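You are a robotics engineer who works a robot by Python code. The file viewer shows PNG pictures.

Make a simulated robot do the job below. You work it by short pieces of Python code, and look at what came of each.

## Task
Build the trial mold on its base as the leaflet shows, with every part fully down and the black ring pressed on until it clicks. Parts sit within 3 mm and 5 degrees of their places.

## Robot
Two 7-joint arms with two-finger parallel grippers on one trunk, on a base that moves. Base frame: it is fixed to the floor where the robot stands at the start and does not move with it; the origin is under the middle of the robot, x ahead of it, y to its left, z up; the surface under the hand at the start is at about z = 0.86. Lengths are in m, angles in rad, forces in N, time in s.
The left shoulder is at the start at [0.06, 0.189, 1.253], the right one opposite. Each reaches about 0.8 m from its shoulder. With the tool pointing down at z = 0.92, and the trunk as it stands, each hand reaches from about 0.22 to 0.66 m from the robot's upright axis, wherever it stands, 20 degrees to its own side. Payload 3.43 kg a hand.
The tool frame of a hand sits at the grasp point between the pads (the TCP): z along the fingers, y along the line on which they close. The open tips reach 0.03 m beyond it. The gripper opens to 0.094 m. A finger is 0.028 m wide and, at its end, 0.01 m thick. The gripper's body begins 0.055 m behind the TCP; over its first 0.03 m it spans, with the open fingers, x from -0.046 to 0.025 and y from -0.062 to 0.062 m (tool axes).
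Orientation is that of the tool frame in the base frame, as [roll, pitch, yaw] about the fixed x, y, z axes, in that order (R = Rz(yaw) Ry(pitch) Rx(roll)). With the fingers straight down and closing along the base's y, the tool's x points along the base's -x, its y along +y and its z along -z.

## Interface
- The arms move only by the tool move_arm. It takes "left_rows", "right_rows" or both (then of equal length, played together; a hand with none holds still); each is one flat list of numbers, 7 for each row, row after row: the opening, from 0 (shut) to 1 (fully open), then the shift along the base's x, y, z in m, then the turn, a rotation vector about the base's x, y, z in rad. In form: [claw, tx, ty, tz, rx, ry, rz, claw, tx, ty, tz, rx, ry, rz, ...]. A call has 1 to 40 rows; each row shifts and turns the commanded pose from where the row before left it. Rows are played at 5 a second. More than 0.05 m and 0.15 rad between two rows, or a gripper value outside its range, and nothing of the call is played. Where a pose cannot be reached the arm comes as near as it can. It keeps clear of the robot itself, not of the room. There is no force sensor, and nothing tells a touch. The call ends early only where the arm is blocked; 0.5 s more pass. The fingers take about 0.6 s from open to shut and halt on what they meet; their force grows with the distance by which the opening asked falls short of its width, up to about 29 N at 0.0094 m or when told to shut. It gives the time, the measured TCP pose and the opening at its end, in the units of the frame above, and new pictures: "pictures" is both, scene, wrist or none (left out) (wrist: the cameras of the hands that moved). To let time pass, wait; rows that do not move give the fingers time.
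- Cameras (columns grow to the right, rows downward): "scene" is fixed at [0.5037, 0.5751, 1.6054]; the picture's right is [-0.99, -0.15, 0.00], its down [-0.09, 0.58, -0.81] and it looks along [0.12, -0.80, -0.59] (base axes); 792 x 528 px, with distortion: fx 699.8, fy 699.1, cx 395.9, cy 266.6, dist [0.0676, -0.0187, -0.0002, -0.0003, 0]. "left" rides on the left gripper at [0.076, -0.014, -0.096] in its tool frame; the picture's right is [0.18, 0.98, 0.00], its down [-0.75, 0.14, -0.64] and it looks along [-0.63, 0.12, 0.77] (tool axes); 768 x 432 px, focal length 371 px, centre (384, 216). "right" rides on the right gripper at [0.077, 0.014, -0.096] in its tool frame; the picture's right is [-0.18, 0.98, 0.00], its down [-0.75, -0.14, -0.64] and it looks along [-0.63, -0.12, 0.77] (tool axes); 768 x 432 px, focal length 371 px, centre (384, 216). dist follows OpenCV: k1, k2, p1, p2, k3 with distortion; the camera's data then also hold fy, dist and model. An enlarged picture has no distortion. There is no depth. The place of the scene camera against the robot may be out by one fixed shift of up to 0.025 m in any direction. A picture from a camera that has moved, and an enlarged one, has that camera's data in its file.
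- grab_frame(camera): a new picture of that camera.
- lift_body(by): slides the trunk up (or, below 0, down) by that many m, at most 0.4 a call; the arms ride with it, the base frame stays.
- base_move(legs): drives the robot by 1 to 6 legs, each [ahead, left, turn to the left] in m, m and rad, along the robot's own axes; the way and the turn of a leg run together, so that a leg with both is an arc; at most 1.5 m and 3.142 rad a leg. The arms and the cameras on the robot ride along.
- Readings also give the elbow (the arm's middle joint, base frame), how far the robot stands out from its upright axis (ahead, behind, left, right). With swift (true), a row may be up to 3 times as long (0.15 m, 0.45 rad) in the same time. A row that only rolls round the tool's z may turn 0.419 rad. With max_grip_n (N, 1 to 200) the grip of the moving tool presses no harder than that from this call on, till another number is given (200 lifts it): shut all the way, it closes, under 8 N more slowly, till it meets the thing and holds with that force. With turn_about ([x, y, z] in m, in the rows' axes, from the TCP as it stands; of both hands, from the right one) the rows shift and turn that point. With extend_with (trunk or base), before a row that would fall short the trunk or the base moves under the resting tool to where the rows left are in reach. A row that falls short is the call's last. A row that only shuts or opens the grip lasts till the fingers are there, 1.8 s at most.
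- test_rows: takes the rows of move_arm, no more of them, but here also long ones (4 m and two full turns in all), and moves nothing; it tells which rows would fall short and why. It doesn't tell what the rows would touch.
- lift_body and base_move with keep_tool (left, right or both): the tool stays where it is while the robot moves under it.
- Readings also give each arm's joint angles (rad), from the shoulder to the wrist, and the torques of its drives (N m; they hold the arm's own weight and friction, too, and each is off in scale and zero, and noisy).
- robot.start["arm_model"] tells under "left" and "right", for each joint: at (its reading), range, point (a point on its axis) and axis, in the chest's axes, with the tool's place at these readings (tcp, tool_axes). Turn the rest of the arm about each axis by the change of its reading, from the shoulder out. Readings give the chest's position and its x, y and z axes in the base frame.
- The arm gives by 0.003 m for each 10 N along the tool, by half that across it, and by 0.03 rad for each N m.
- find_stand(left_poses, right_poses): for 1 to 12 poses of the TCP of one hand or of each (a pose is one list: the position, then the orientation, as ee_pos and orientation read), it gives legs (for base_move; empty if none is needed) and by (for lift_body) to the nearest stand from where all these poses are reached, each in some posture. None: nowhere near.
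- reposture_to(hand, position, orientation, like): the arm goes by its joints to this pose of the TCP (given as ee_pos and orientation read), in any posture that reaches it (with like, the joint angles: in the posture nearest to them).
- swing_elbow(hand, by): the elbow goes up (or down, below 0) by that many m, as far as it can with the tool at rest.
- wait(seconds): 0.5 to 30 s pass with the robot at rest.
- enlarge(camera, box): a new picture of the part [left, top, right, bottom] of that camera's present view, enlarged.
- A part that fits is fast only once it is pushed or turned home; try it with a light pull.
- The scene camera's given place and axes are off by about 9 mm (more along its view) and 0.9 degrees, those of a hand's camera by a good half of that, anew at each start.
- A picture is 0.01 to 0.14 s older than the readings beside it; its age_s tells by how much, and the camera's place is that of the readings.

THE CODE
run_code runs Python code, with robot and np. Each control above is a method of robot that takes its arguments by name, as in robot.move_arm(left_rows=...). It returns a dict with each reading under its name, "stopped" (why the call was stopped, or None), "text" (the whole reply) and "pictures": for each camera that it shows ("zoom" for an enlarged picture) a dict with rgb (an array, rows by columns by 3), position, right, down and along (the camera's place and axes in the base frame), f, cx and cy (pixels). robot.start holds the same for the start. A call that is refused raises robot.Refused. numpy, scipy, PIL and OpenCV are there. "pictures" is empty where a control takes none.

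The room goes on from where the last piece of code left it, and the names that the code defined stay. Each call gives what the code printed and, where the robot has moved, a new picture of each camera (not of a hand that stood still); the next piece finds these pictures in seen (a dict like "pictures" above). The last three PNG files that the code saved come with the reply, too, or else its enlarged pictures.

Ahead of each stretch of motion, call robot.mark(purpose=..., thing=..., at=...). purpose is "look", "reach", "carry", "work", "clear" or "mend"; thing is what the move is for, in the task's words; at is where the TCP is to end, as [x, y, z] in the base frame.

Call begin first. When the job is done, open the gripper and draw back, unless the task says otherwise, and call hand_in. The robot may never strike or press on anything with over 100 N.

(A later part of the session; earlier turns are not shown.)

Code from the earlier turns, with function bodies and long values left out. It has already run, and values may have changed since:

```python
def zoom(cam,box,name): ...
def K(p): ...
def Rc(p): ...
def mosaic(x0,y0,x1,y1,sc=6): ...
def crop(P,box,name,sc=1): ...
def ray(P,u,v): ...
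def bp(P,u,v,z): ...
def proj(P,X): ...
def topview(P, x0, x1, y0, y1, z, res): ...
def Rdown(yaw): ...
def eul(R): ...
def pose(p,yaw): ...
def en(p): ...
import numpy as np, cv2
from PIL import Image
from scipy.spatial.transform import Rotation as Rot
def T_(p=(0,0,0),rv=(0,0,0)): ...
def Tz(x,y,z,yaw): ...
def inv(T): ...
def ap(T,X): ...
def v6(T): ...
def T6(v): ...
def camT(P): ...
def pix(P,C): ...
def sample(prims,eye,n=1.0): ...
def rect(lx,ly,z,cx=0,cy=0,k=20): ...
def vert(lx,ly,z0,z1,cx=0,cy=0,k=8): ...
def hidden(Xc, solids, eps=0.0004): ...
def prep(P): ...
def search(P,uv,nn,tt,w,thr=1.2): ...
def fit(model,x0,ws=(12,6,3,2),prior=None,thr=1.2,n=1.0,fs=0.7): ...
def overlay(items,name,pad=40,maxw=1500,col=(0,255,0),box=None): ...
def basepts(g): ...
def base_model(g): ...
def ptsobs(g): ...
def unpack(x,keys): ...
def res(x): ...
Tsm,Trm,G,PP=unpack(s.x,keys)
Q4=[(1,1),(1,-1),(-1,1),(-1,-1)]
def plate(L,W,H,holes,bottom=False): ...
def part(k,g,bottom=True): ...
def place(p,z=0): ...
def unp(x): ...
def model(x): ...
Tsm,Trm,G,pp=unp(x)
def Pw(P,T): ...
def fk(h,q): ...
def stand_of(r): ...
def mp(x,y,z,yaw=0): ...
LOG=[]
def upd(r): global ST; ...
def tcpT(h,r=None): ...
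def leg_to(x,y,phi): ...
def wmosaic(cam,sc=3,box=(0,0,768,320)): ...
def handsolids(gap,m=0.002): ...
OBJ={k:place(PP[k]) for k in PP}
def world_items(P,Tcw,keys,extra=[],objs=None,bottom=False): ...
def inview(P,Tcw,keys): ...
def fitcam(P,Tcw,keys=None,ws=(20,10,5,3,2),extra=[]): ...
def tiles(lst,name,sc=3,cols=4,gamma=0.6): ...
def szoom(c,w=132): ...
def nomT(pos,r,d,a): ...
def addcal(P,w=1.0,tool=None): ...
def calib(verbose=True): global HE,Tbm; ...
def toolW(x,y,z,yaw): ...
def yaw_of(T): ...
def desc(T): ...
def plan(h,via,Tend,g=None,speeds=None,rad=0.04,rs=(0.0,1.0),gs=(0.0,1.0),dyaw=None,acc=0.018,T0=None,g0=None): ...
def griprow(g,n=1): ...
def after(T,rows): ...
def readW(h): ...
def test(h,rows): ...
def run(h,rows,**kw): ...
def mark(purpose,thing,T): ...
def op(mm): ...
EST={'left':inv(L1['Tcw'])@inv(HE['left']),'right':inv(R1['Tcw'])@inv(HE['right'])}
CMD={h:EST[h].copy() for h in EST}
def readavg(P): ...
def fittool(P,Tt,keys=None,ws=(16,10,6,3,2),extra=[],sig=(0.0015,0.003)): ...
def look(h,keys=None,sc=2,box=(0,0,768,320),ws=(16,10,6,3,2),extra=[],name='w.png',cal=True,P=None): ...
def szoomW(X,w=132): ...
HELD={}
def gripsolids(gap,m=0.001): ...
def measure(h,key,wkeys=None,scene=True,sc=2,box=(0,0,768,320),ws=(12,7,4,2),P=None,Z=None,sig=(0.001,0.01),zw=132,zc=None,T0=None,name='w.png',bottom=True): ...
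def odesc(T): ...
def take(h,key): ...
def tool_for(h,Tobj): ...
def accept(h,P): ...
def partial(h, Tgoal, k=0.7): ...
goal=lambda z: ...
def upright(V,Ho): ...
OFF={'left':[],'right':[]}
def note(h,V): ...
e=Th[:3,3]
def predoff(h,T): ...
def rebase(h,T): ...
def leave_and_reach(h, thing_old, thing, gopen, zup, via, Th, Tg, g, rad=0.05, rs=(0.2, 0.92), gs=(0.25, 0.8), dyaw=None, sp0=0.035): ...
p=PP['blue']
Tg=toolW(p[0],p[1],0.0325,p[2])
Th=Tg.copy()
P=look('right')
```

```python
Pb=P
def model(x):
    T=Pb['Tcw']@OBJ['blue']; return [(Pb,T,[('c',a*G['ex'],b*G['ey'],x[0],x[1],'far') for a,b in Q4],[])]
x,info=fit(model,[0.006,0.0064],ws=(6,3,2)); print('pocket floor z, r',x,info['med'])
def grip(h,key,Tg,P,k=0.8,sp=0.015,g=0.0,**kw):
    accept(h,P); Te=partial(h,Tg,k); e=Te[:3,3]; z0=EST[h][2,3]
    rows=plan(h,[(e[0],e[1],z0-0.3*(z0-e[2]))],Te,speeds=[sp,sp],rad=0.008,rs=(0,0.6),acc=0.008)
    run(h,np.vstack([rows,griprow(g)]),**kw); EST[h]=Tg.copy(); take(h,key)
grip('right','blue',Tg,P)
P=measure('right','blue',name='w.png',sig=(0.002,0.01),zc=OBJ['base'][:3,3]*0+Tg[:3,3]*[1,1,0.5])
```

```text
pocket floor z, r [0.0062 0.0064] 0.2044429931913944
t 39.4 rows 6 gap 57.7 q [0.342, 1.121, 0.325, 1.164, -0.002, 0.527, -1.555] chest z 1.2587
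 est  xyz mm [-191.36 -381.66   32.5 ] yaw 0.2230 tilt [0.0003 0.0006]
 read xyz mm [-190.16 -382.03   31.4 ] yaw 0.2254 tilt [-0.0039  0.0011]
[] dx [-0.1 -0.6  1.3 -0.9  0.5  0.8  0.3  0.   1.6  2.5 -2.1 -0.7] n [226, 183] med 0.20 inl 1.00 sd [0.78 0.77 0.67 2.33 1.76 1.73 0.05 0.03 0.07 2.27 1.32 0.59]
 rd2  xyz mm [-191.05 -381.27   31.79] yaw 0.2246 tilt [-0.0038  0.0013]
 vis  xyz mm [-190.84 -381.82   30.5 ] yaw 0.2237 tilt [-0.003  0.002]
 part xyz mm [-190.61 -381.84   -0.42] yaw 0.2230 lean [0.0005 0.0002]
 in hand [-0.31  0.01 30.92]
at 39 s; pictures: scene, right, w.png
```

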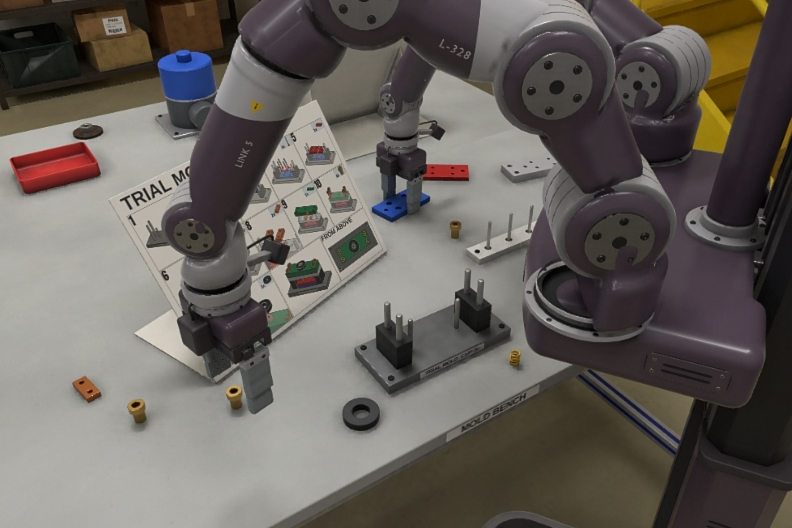

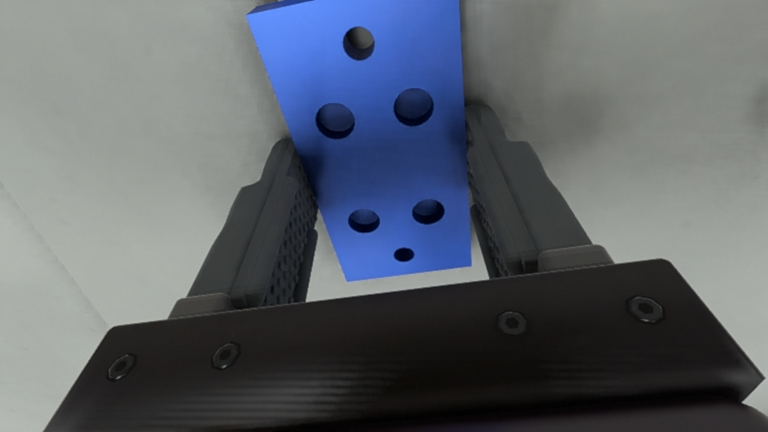

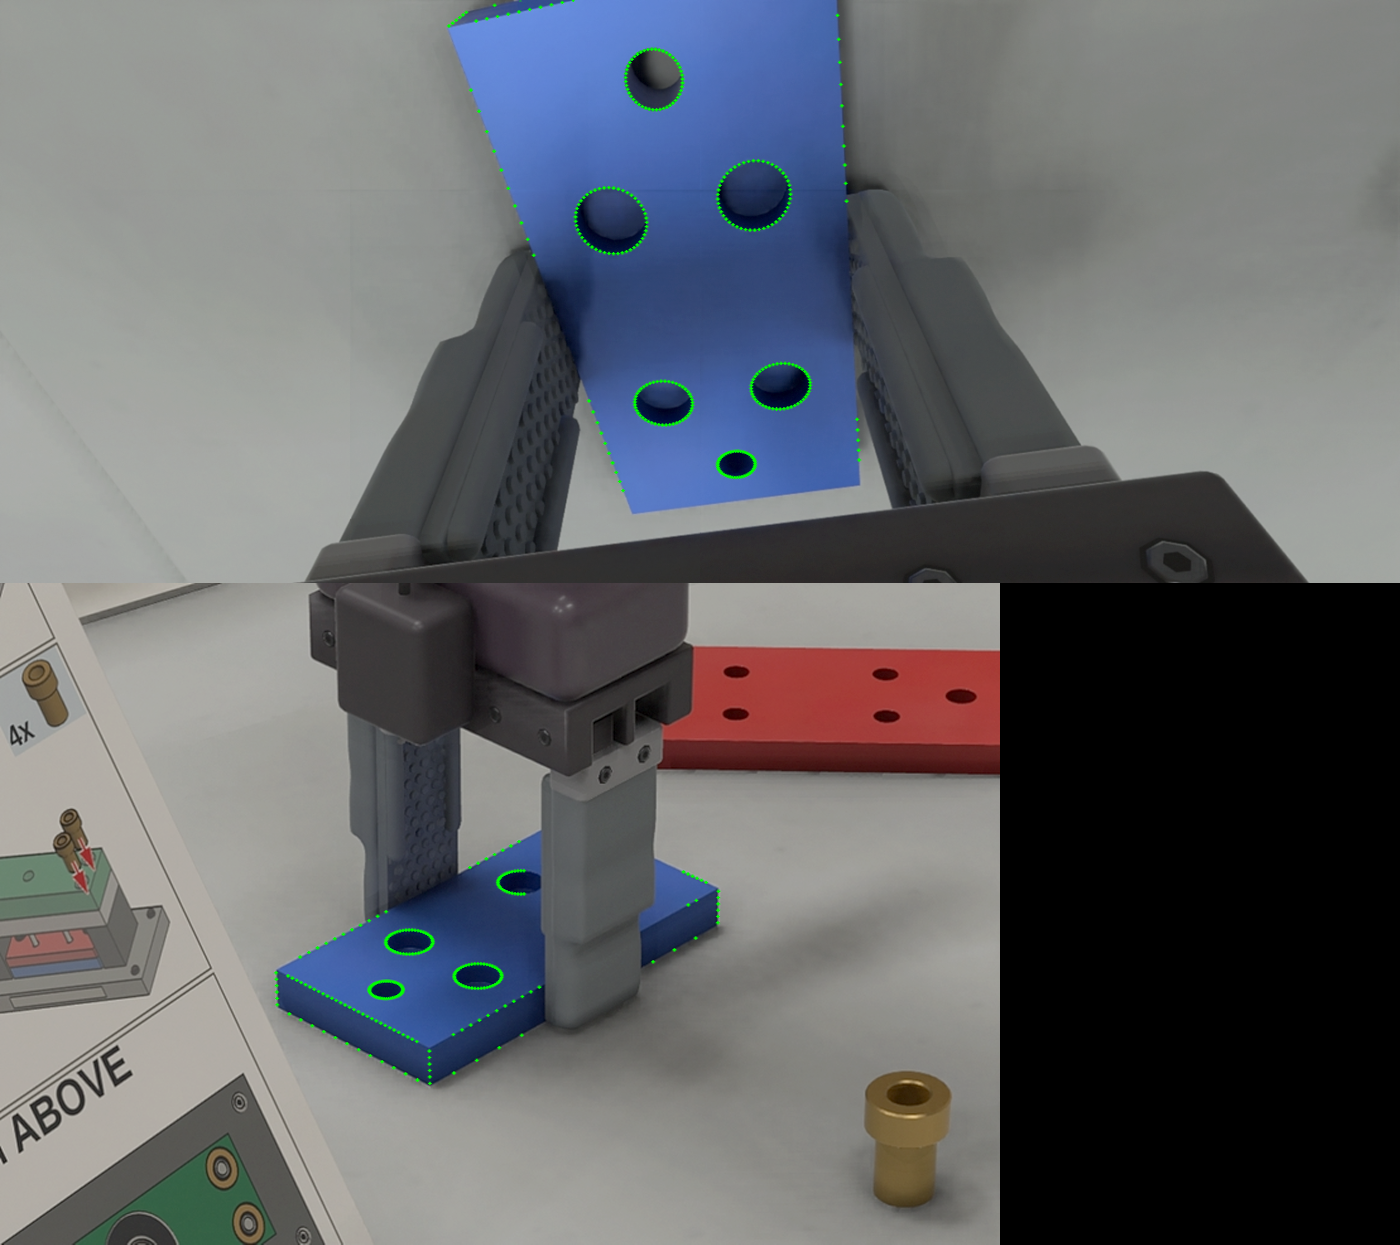

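```python
def carry(h,thing,Tobj_hover,Tobj_final,zup,via,ztop,rad=None,rs=(0.12,0.8),dyaw=None,spl=0.012):
    Th=tool_for(h,Tobj_hover); E0=EST[h].copy(); E=rebase(h,Th); e=E0[:3,3]
    Te=Th.copy(); Te[:3,3]-=E[:3,3]-e; Te[:3,:3]=E0[:3,:3]@E[:3,:3].T@Th[:3,:3]
    v=[(e[0],e[1],zup)]+via+[(Te[0,3],Te[1,3],ztop)]
    rows=plan(h,v,Te,rad=rad or [0.05]+[0.1]*len(via)+[0.03],rs=rs,dyaw=dyaw,speeds=[0.035]+[0.045]*(len(v)-1)+[spl],acc=0.014)
    tx=test(h,rows); print(tx); assert tx.startswith('every row')
    mark('carry',thing,tool_for(h,Tobj_final)); run(h,rows); EST[h]=Th.copy()
HELD['right']=('blue',P['Ho']); EST['right']=P['V'].copy(); note('right',P['V'])
goal=lambda z:Tz(0,0,z,0)
carry('right','blue plate',goal(0.084),goal(0.018),0.13,[(-0.17,-0.2,0.17)],0.18)
P=measure('right','blue',zc=(0,0,0.085),sig=(0.001,0.01),zw=150); note('right',P['V'])
```

```text
off  [-1.2  2.2  0.6  0.8  7.7 -2.2]
every row is in reach
t 44.3 rows 19 gap 0.0 q [-0.742, 0.468, 0.632, 1.871, -0.047, 0.169, -0.208] chest z 1.2585
 est  xyz mm [ -3.34  -0.09 113.69] yaw 0.0011 tilt [-0.0051  0.0058]
 read xyz mm [ -1.3    2.32 115.  ] yaw 0.0054 tilt [-0.0076  0.002 ]
['ring', 'base', 'blkL'] dx [  1.   -1.   -0.6  -1.    0.4  -1.3  -0.   -0.    0.5   6.  -16.3  -6.3] n [8, 0, 0, 12, 45] med 0.58 inl 0.69 sd [0.47 0.4  0.52 2.86 2.4  1.92 0.16 0.25 0.64 7.52 4.61 4.49]
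 rd2  xyz mm [ -2.11   2.05 114.96] yaw 0.0044 tilt [-0.0078  0.0016]
 vis  xyz mm [ -3.11   1.05 115.53] yaw 0.0057 tilt [-0.0069  0.0019]
 part xyz mm [-2.9   0.82 85.08] yaw -0.0012 lean [-0.0164 -0.0016]
 in hand [-0.27 -0.03 30.44]
 off  [-1.   3.4  2.5  0.7  3.5  2.4]
at 44 s; pictures: scene, right, w.png
```

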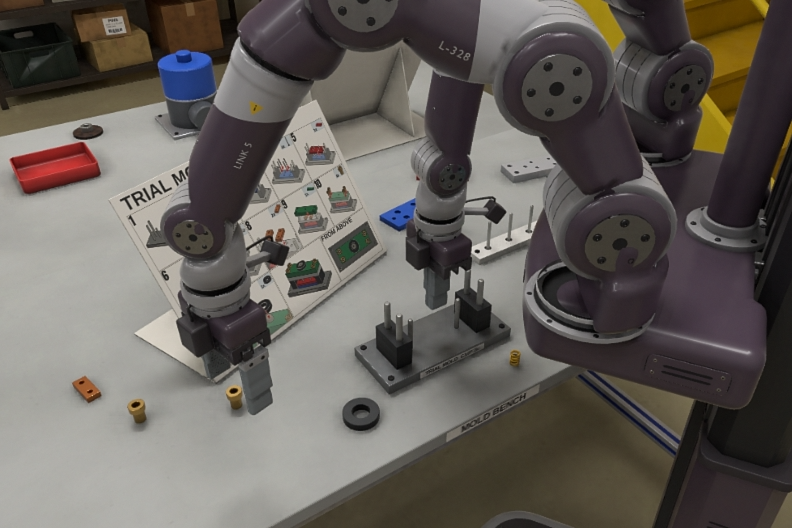

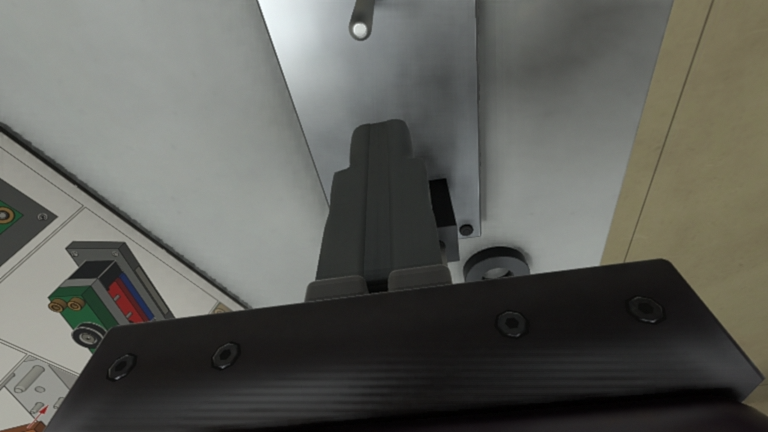

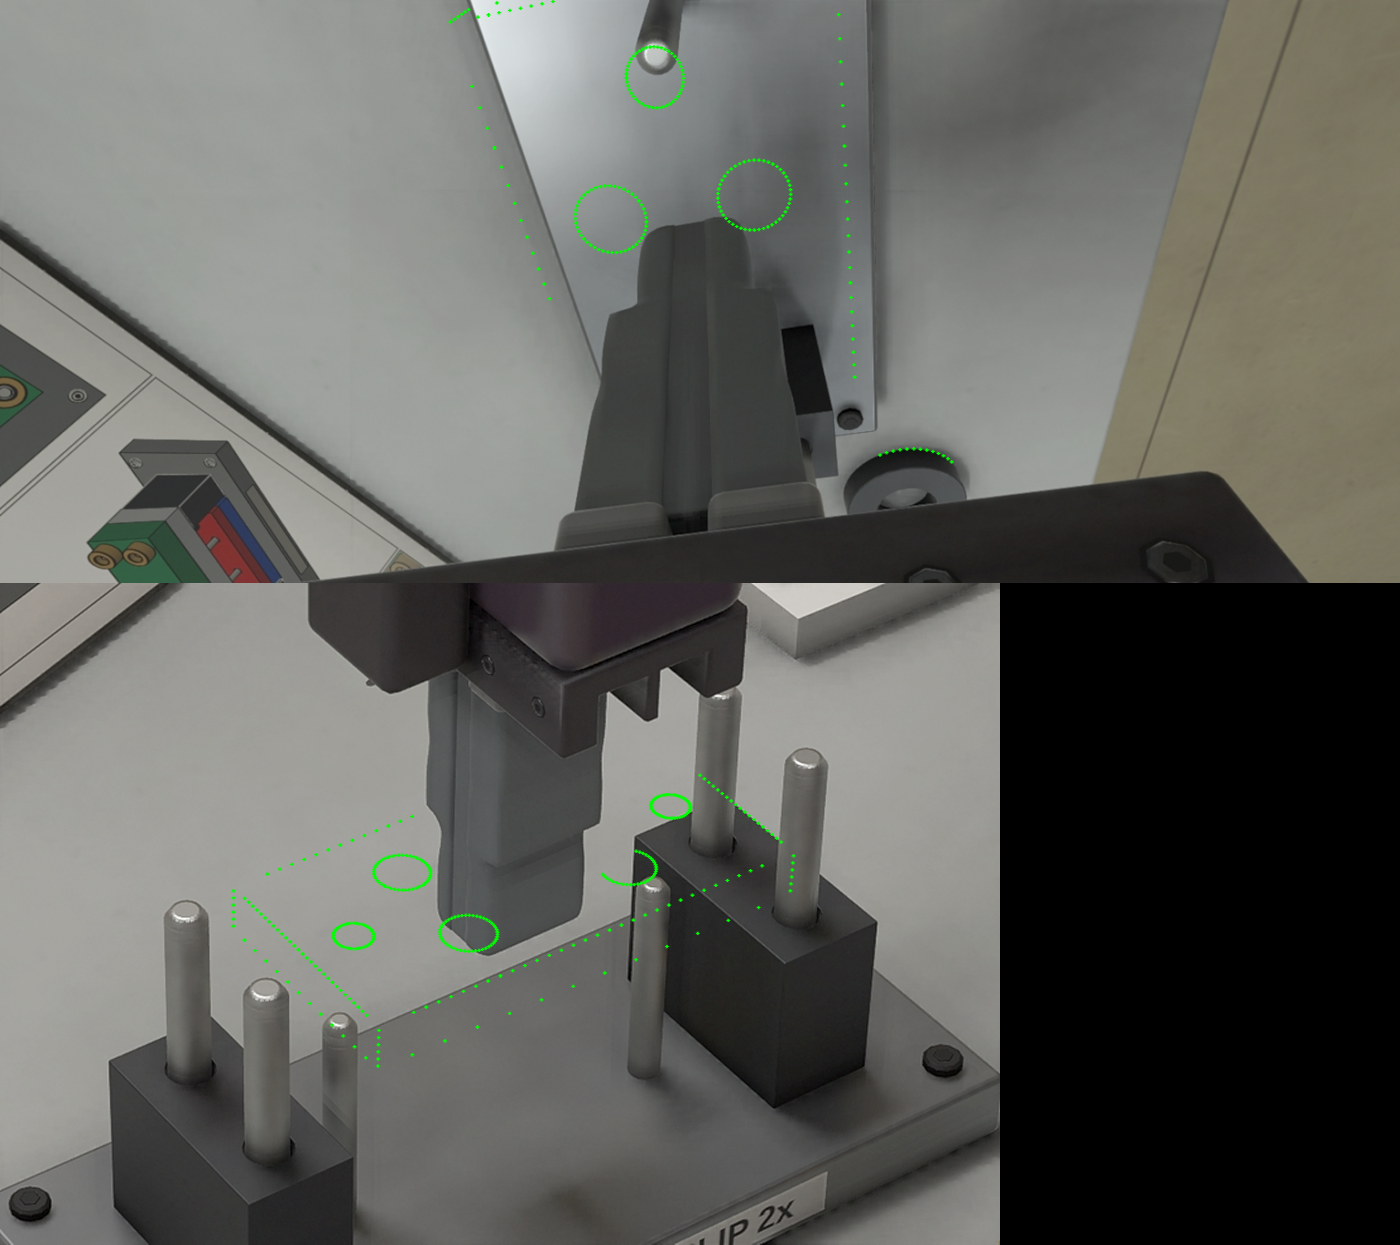

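```python
OFF['right'].pop(); Hblue=HELD.pop('right')
Z=szoomW((-0.19,-0.35,0.01)); Image.fromarray(cv2.resize(Z['rgb'],None,fx=2,fy=2,interpolation=cv2.INTER_CUBIC)).save('a.png')
print(Z['cx'],Z['cy'],Z['f'])
for l in LOG[-6:]: print(l['time'],l['right_finger_gap'],l['right_joint torques'],l['right_joint angles'])
print(ST['text'])
```

```text
315.1 604.0 4167.4
30.2 0.0578 [-0.16, -9.95, -5.86, 0.14, -0.09, 0.47, -0.13] [-0.653, 0.243, 0.642, 2.176, -0.017, 0.077, -0.319]
32.3 0.0578 [-0.46, -11.18, -5.29, 1.8, -0.16, 0.53, -0.08] [-0.654, 0.464, 0.831, 1.951, 0.007, -0.108, -0.34]
32.8 0.0717 [0.37, -12.25, -5.9, 0.44, -0.01, -0.03, -0.11] [-0.656, 0.468, 0.829, 1.951, 0.014, -0.106, -0.349]
36.6 0.0776 [0.04, -22.83, -8.13, -2.48, -0.07, -0.02, -0.08] [0.351, 0.995, 0.323, 1.253, 0.0, 0.567, -1.564]
39.4 0.0577 [-0.18, -22.34, -8.69, -2.92, -0.05, 0.1, -0.09] [0.342, 1.121, 0.325, 1.164, -0.002, 0.527, -1.555]
44.3 0.0 [0.26, -15.47, -7.08, -0.72, 0.01, 0.08, -0.14] [-0.742, 0.468, 0.632, 1.871, -0.047, 0.169, -0.208]
time: 44.3
left_ee_pos: [0.761, 0.0363, 1.047]
left_orientation: [3.137, -0.014, -2.196]
left_finger_gap: 0.0717
left_joint angles: [0.398, 0.471, 0.447, 1.695, 0.009, 0.538, 0.805]
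left_joint torques: [-0.08, -10.75, -8.28, -3.71, 0.17, 0.01, 0.0]
left_elbow: [0.5976, 0.0142, 1.4674]
right_ee_pos: [0.5569, -0.2365, 0.9746]
right_orientation: [-3.134, -0.002, -2.411]
right_finger_gap: 0.0
right_joint angles: [-0.742, 0.468, 0.632, 1.871, -0.047, 0.169, -0.208]
right_joint torques: [0.26, -15.47, -7.08, -0.72, 0.01, 0.08, -0.14]
right_elbow: [0.4826, -0.2758, 1.4412]
right joints allow a turn about the tool's z of: [3.142, -2.793]
trunk travel left (down, up): [-0.83, 0.16]
robot x, y, heading: [0.2749, -0.1839, -0.266]
stands out: [0.47, 0.25, 0.388, 0.28]
chest position: [0.2737, -0.18, 1.2585]
chest axes: [[0.9654, -0.2608, -0.0014], [0.2608, 0.9654, -0.0012], [0.0017, 0.0008, 1.0]]
at 44 s; pictures: a.png
```

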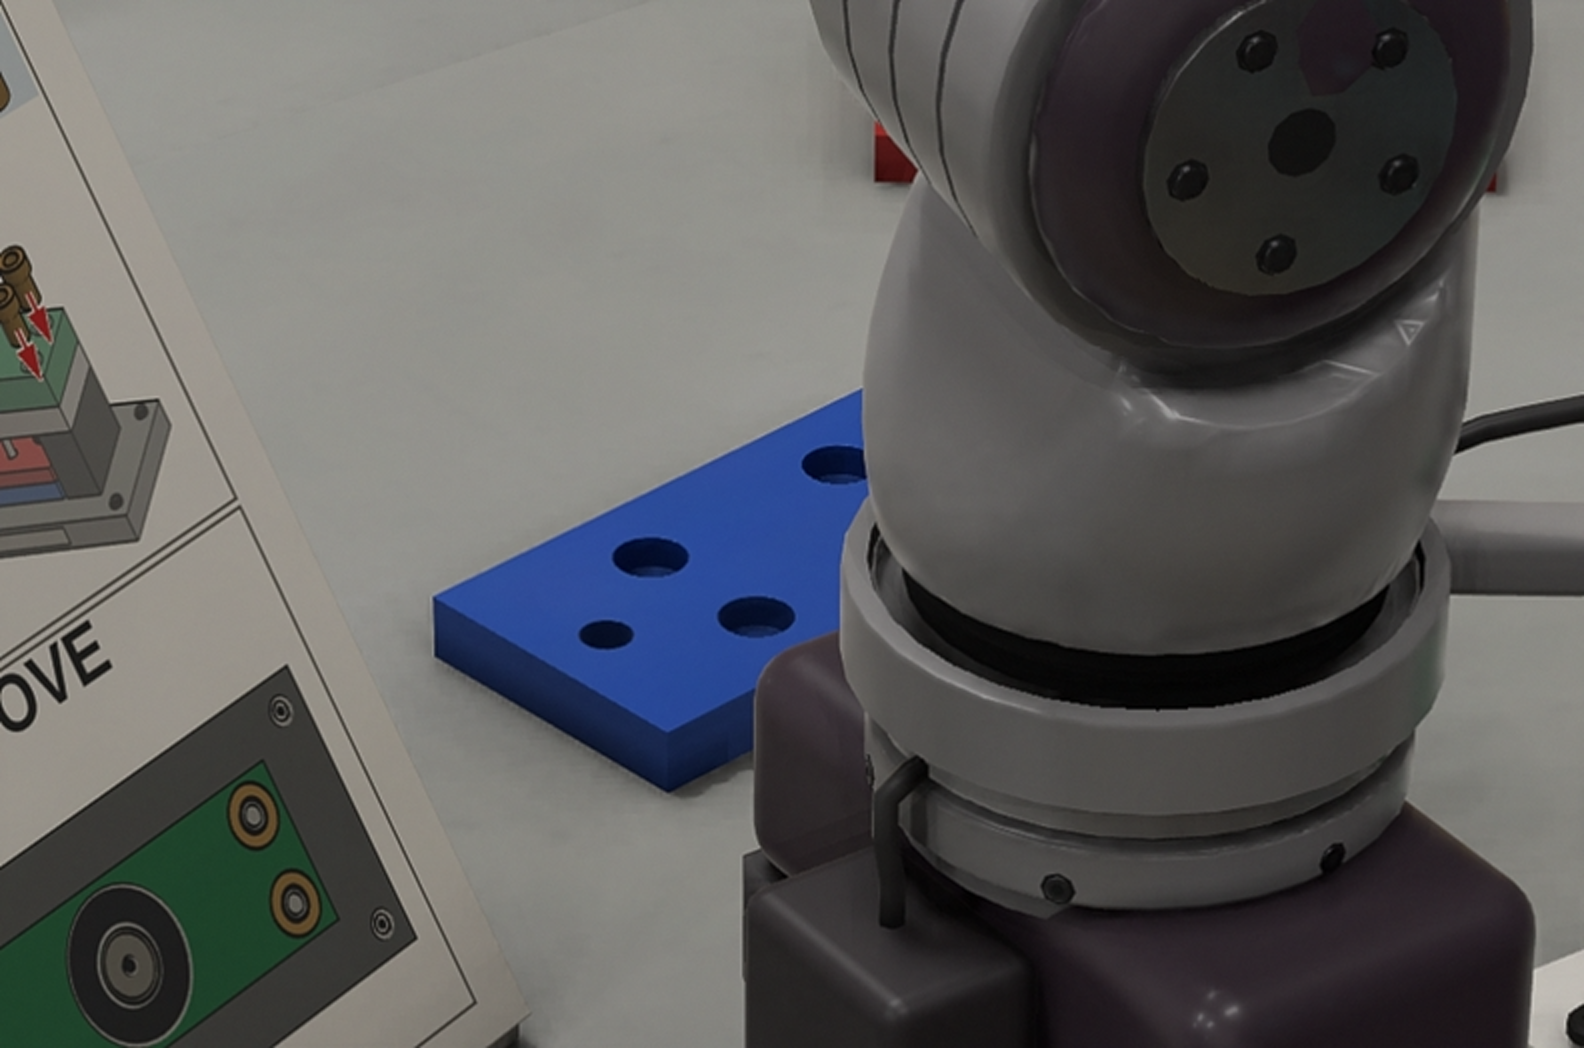

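```python
def fitobj(Pz,Tc,key,T0,ws=(8,4,2),dof=(0,1,5),others=True,name=None,extra=[]):
    pr,so=part(key,G)
    def model(x):
        v=np.zeros(6); v[list(dof)]=x; T=Tc@T0@T6(v)
        ex=[(T,s) for s in so]+extra+([(Tc@OBJ[k],s) for k in OBJ if k!=key for s in part(k,G)[1]] if others else [])
        return [(Pz,T,pr,ex)]
    x,info=fit(model,np.zeros(len(dof)),ws=ws,prior=lambda x:x*30); v=np.zeros(6); v[list(dof)]=x
    if name: overlay(model(x),name)
    print(key,odesc(T0@T6(v)),'n',info['n'],'med %.2f inl %.2f'%(info['med'],info['inl']),'sd',(info['sd']*1000).round(2)); return T0@T6(v)
Zw=Pw(Z,Tsm); a=bp(Zw,434/2,597/2,0.012); b=bp(Zw,669/2,733/2,0.012)
yw=np.arctan2((b-a)[1],(b-a)[0])-np.pi/2; c=(a+b)/2-0.057*np.array([np.cos(yw),np.sin(yw),0])
OBJ['blue']=fitobj(Z,Tsm,'blue',Tz(c[0],c[1],0,yw),name='a.png')
T=OBJ['blue']; p=[T[0,3],T[1,3],np.arctan2(T[1,0],T[0,0])]
Tg=toolW(p[0],p[1],0.0325,p[2]); Th=Tg.copy(); Th[2,3]=0.075
def reach(h,thing,via,Th,Tg,g,purpose='reach',rad=0.06,rs=(0.2,0.92),gs=(0.25,0.8),dyaw=None):
    E0=EST[h].copy(); E=rebase(h,Th); e=E0[:3,3]
    Te=Th.copy(); Te[:3,3]-=E[:3,3]-e; Te[:3,:3]=E0[:3,:3]@E[:3,:3].T@Th[:3,:3]
    rows=plan(h,via,Te,g=g,rad=rad,rs=rs,gs=gs,dyaw=dyaw,speeds=[0.045]*len(via)+[0.02])
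    tx=test(h,rows); print(tx); assert tx.startswith('every row')
    mark(purpose,thing,Tg); run(h,rows); EST[h]=Th.copy()
reach('right','blue plate',[(-0.01,-0.06,0.15),(-0.17,-0.21,0.16),(p[0],p[1],0.13)],Th,Tg,op(78),purpose='mend',rad=[0.04,0.08,0.05],gs=(0.25,0.75))
P=look('right'); note('right',P['V'])
```

```text
blue xyz mm [-186.1  -342.52    0.  ] yaw 0.1659 lean [0. 0.] n 183 med 0.17 inl 0.98 sd [0.05 0.07 1.84]
every row is in reach
t 48.0 rows 13 gap 78.5 q [0.316, 0.876, 0.431, 1.367, 0.019, 0.463, -1.492] chest z 1.2575
 est  xyz mm [-182.69 -342.47   74.92] yaw 0.1659 tilt [ 0.0021 -0.0031]
 read xyz mm [-186.47 -343.34   76.3 ] yaw 0.1694 tilt [ 0.0011 -0.01  ]
['buR1', 'blue'] dx [-1.3 -0.7  0.2 -2.   1.1  0.6] n 338 med 0.16 inl 0.96 sd [0.08 0.08 0.09 1.13 1.21 0.45]
 rd2  xyz mm [-186.39 -342.89   75.66] yaw 0.1688 tilt [ 0.0001 -0.0089]
 vis  xyz mm [-184.98 -343.36   75.45] yaw 0.1682 tilt [ 0.0019 -0.0075]
 off  [-0.4  1.5  2.4  4.2 -0.  -0.2]
at 48 s; pictures: scene, right, a.png, w.png
```

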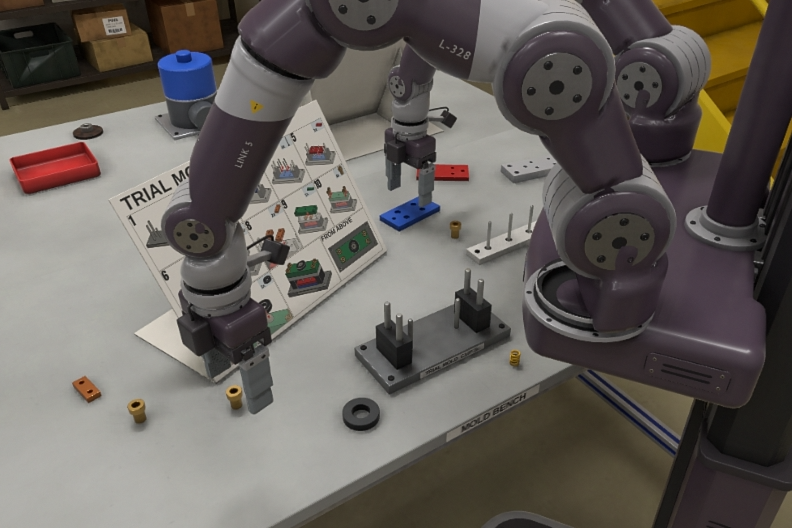

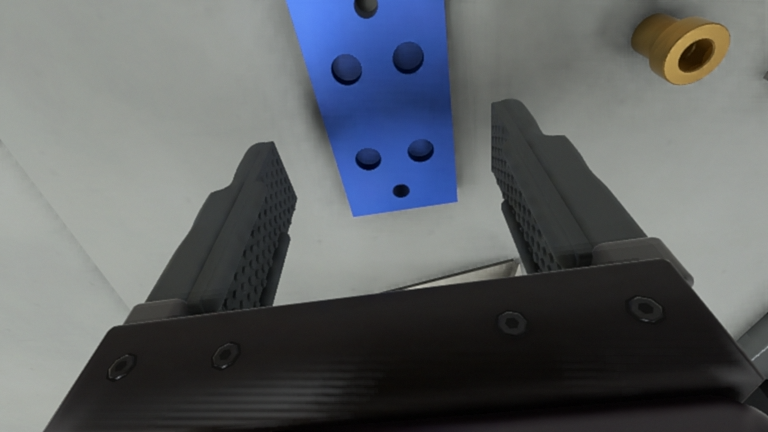

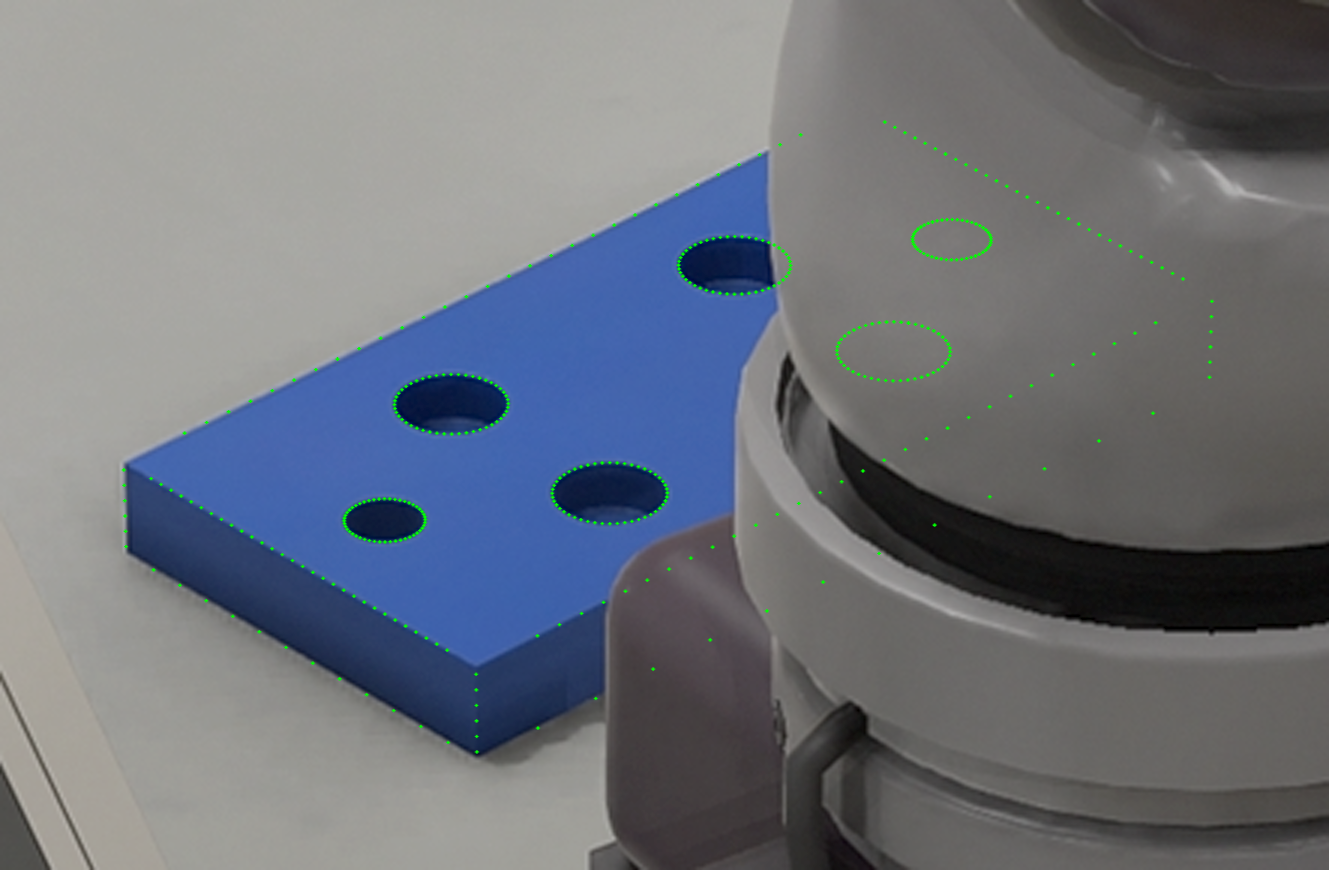

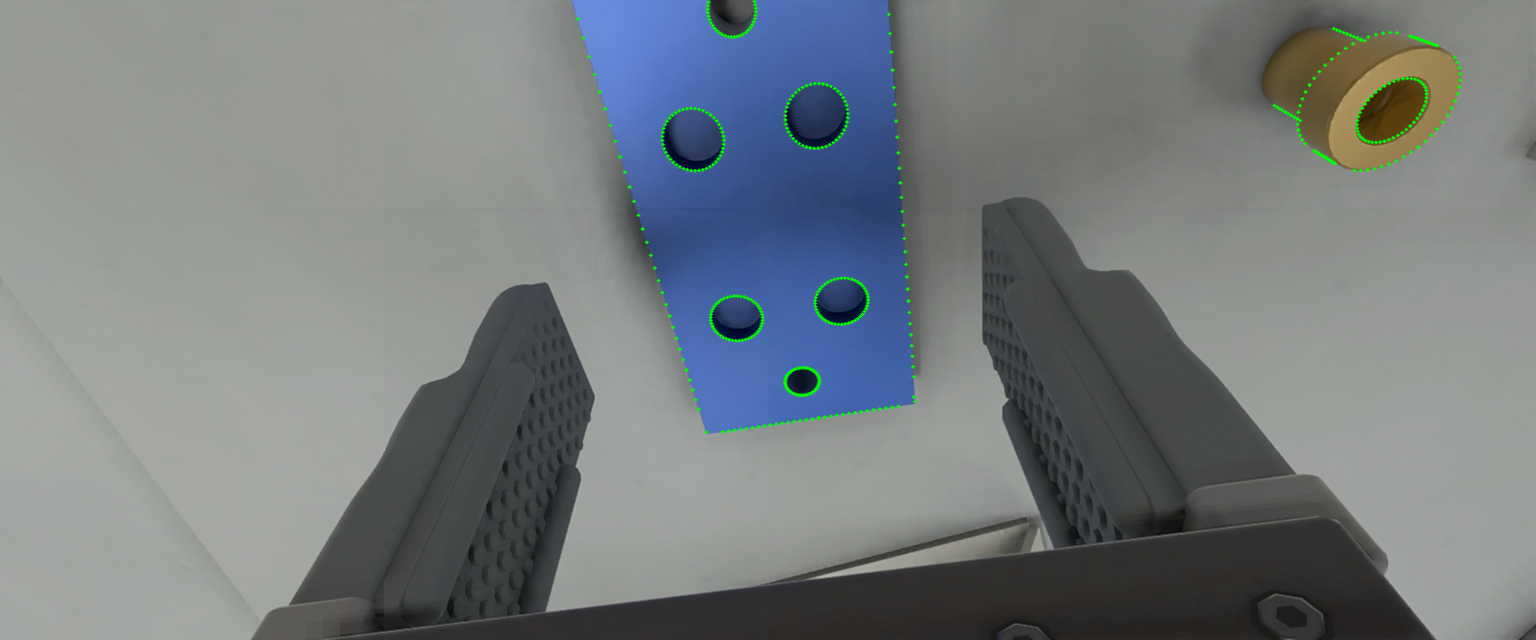

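```python
grip('right','blue',Tg,P)
P=measure('right','blue',name='a.png',sig=(0.002,0.01),zc=Tg[:3,3]*[1,1,0.5]); accept('right',P); note('right',P['V'])
print(ST['right_joint torques'])
Tl=EST['right'].copy(); Tl[2,3]+=0.02
mark('carry','blue plate',tool_for('right',goal(0.018)))
run('right',plan('right',[],Tl,speeds=[0.008],acc=0.005))
P=measure('right','blue',name='w.png',sig=(0.002,0.01),zc=Tg[:3,3]); note('right',P['V'])
print(ST['right_joint torques'])
```

```text
t 50.2 rows 6 gap 57.7 q [0.312, 0.988, 0.447, 1.299, 0.005, 0.4, -1.475] chest z 1.2575
 est  xyz mm [-185.88 -342.68   32.5 ] yaw 0.1663 tilt [ 0.0004 -0.0015]
 read xyz mm [-185.33 -342.35   33.1 ] yaw 0.1704 tilt [-0.0055 -0.0009]
['buR1'] dx [-0.9  0.6  0.6 -2.2  0.9  1.2 -0.8  0.   0.4  4.5 -0.3 -1. ] n [43, 222, 179] med 0.20 inl 0.99 sd [0.12 0.13 0.1  1.89 1.56 0.86 0.05 0.03 0.07 2.12 1.29 0.56]
 rd2  xyz mm [-186.3  -341.63   32.71] yaw 0.1697 tilt [-0.0054 -0.0012]
 vis  xyz mm [-185.51 -340.89   32.09] yaw 0.1685 tilt [-0.0034  0.0001]
 part xyz mm [-186.33 -341.11    0.04] yaw 0.1674 lean [ 0.0005 -0.001 ]
 in hand [ 0.82  0.02 32.05]
 off  [-0.   3.3  2.   0.4  1.6  1.9]
[-0.5, -22.1, -7.86, -1.81, -0.12, 0.01, 0.01]
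t 51.4 rows 4 gap 57.7 q [0.314, 0.93, 0.445, 1.335, 0.003, 0.424, -1.475] chest z 1.2575
 est  xyz mm [-185.51 -340.89   52.09] yaw 0.1685 tilt [-0.0034  0.0001]
 read xyz mm [-186.68 -342.22   52.4 ] yaw 0.1704 tilt [-0.0035 -0.0006]
['buR1'] dx [-1.3 -0.1  0.7 -2.6  0.9  0.7  0.  -0.  -0.  -0.2  0.2  0. ] n [95, 222, 178] med 0.22 inl 0.97 sd [0.13 0.15 0.11 1.81 1.56 1.   0.04 0.03 0.07 2.07 1.27 0.57]
 rd2  xyz mm [-187.22 -341.46   52.71] yaw 0.1696 tilt [-0.0041 -0.0011]
 vis  xyz mm [-185.96 -341.38   51.98] yaw 0.1689 tilt [-0.0017  0.0003]
 part xyz mm [-186.75 -341.55   19.89] yaw 0.1678 lean [ 0.0009 -0.0025]
 in hand [ 0.79  0.01 32.09]
 off  [-0.5  2.8  1.9  2.2  1.8  2.3]
[-0.87, -22.75, -8.17, -2.07, -0.07, -0.04, -0.04]
at 51 s; pictures: scene, right, a.png, w.png
```

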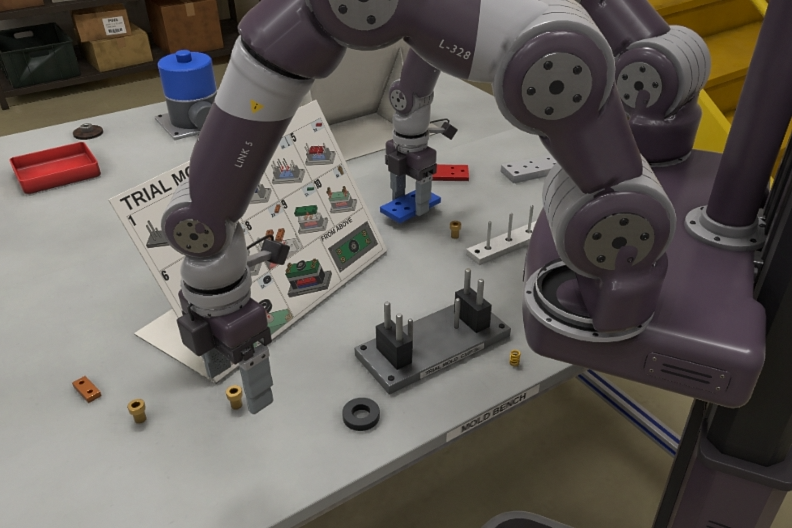

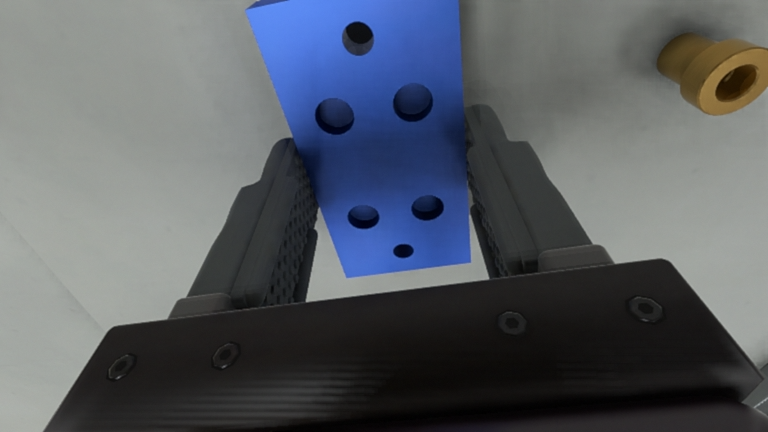

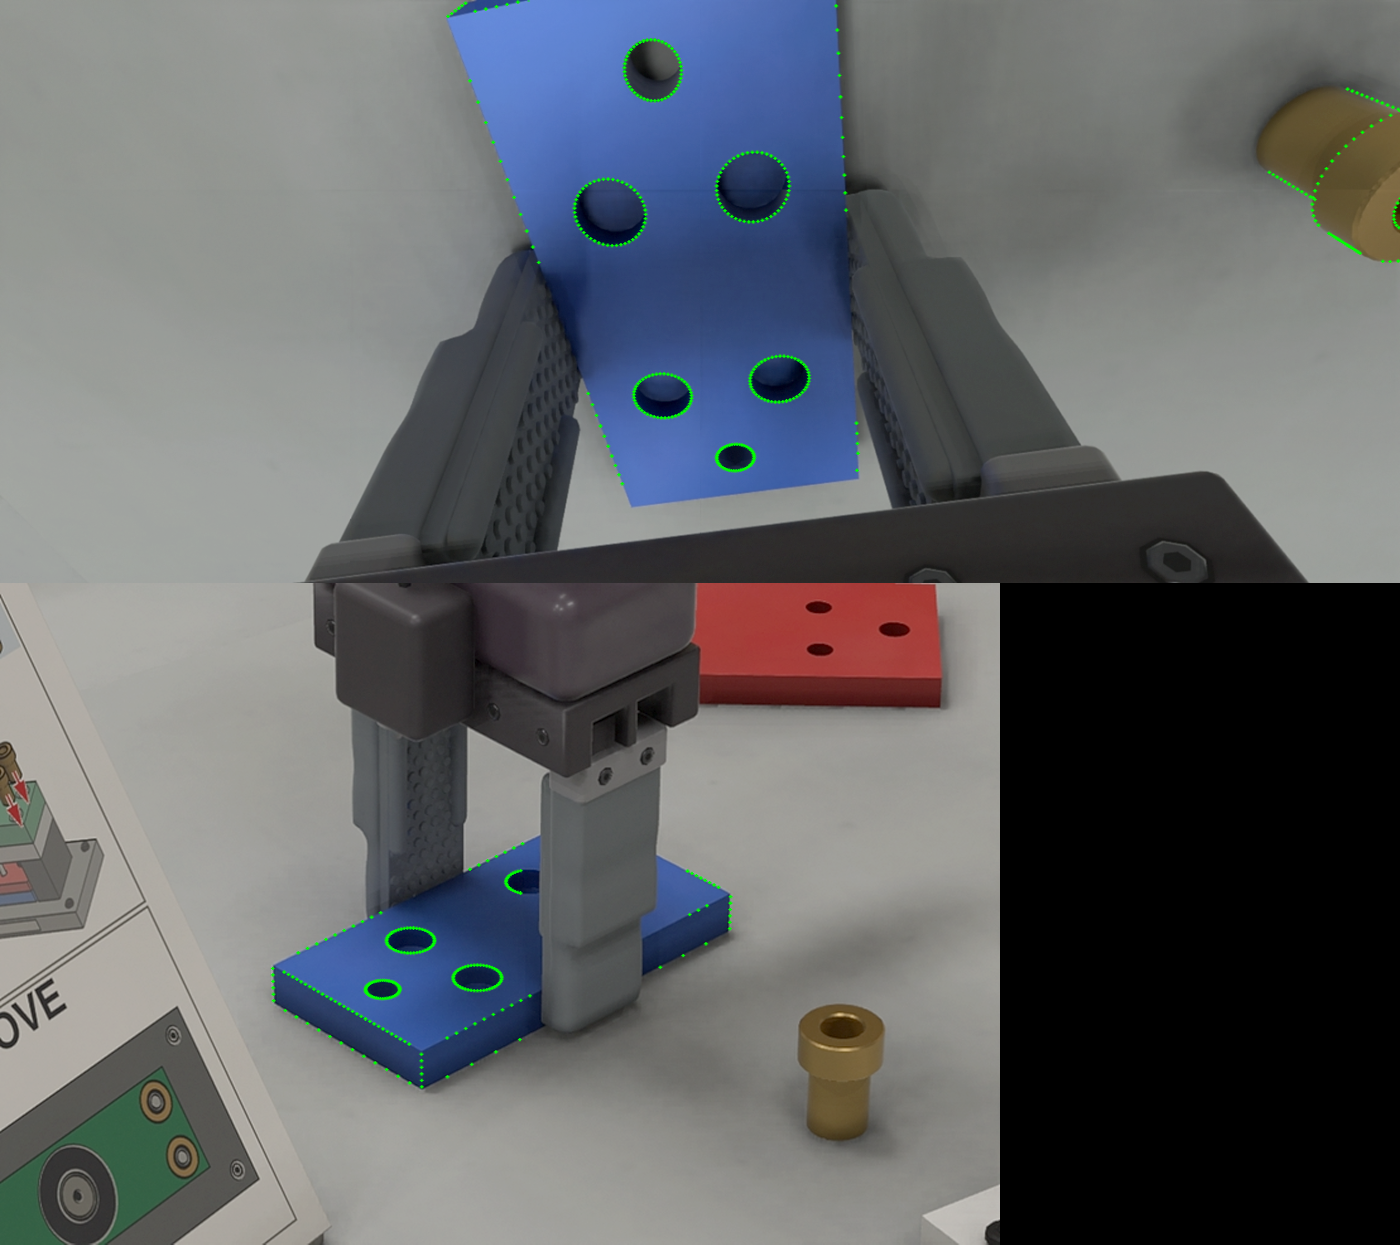

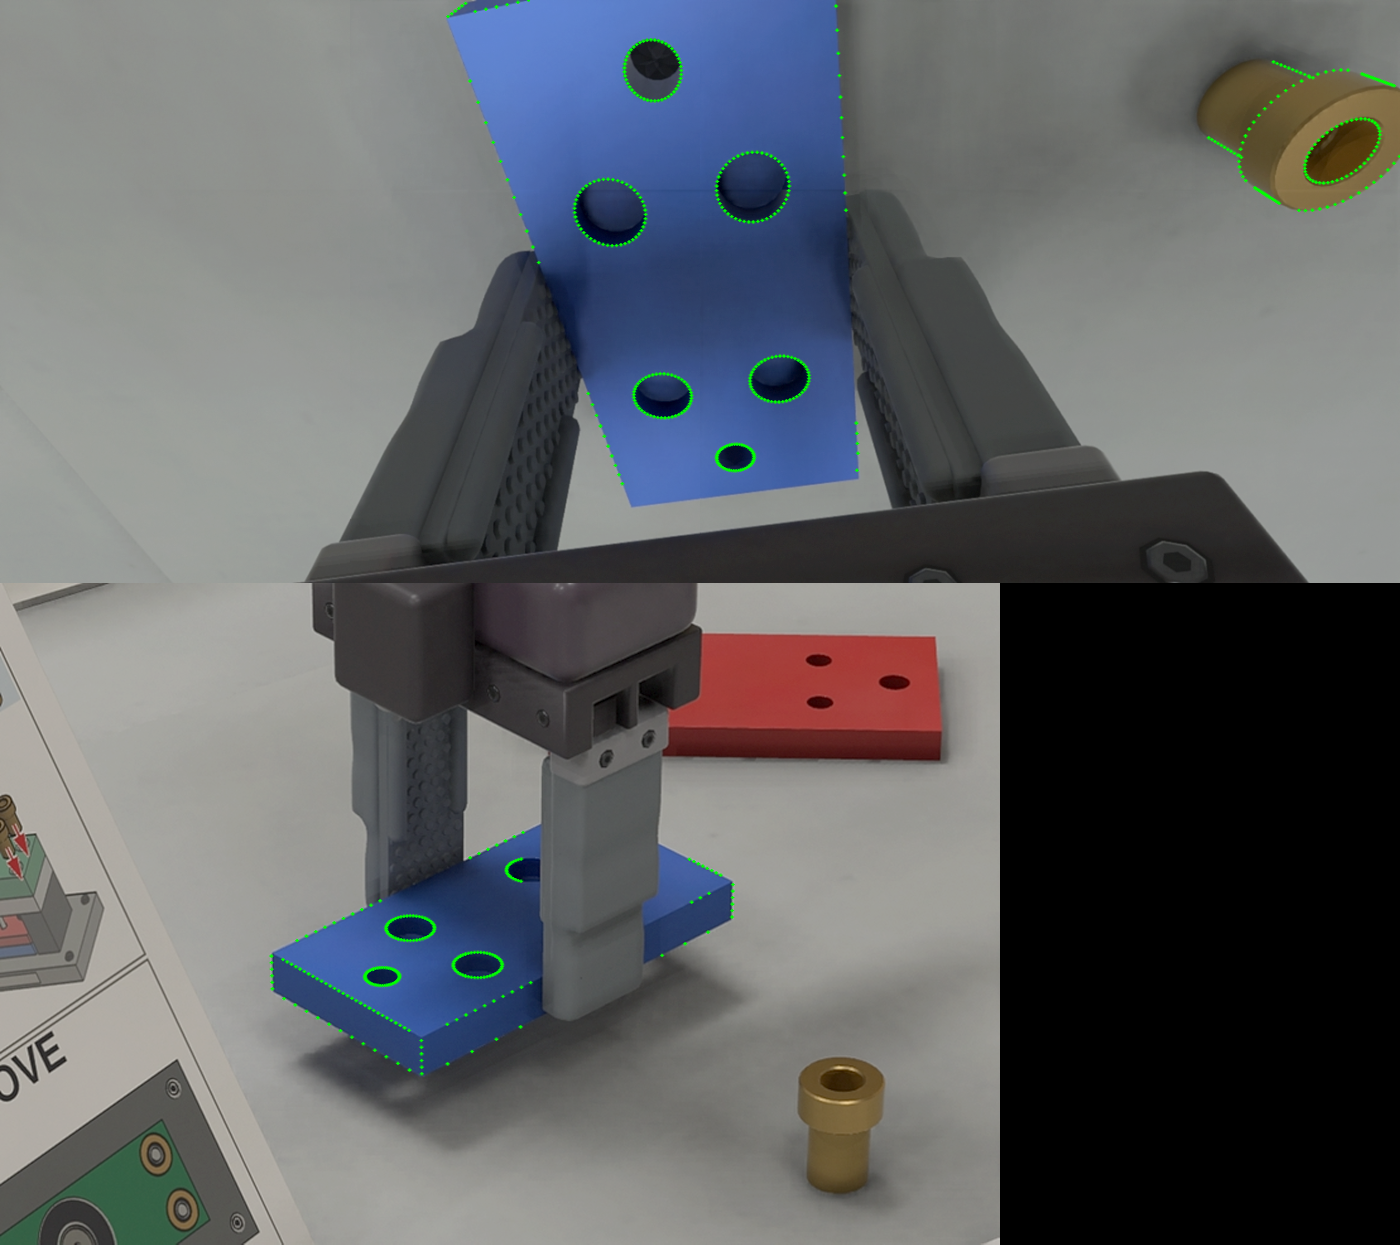

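```python
def carry(h,thing,Tobj_hover,Tobj_final,zup,via,ztop,rad=None,rs=(0.12,0.8),dyaw=None,spl=0.012,sp=0.035):
    Th=tool_for(h,Tobj_hover); E0=EST[h].copy(); E=rebase(h,Th); e=E0[:3,3]
    Te=Th.copy(); Te[:3,3]-=E[:3,3]-e; Te[:3,:3]=E0[:3,:3]@E[:3,:3].T@Th[:3,:3]
    v=[(e[0],e[1],zup)]+via+[(Te[0,3],Te[1,3],ztop)]
    rows=plan(h,v,Te,rad=rad or [0.05]+[0.1]*len(via)+[0.03],rs=rs,dyaw=dyaw,speeds=[sp*0.7]+[sp]*(len(v)-1)+[spl],acc=0.009)
    tx=test(h,rows); print(tx); assert tx.startswith('every row')
    g0=ST[h+'_finger_gap']
    mark('carry',thing,tool_for(h,Tobj_final)); run(h,rows); EST[h]=Th.copy()
    assert abs(ST[h+'_finger_gap']-g0)<0.002,'the part is no longer held as before'
accept('right',P)
carry('right','blue plate',goal(0.084),goal(0.018),0.115,[(-0.165,-0.2,0.15),(-0.05,-0.06,0.175)],0.175,sp=0.03)
P=measure('right','blue',zc=(0,0,0.085),sig=(0.001,0.01),zw=150); note('right',P['V'])
```

```text
every row is in reach
t 56.8 rows 22 gap 57.7 q [-0.737, 0.45, 0.653, 1.862, -0.026, 0.173, -0.227] chest z 1.2574
 est  xyz mm [ -1.56   0.54 116.08] yaw 0.0059 tilt [-0.0055 -0.0023]
 read xyz mm [ -2.47   0.55 117.  ] yaw 0.0004 tilt [-0.0036 -0.004 ]
['ring', 'base', 'blkL'] dx [-1.2 -0.6  0.6 -0.   1.5 -0.7  0.   0.   0.   1.3  0.9  0.1] n [1, 2, 0, 222, 164] med 0.15 inl 0.98 sd [0.17 0.24 0.24 2.31 1.64 1.72 0.05 0.03 0.08 2.29 1.37 0.58]
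 rd2  xyz mm [ -2.81   1.21 116.62] yaw -0.0007 tilt [-0.0046 -0.0036]
 vis  xyz mm [ -1.64   0.61 116.  ] yaw -0.0000 tilt [-0.0046 -0.0021]
 part xyz mm [-2.36  0.5  83.96] yaw -0.0010 lean [-0.0013 -0.0009]
 in hand [ 0.78  0.03 32.04]
 off  [-0.5  2.9  1.8  3.3  1.5 -3.6]
at 57 s; pictures: scene, right, w.png
```

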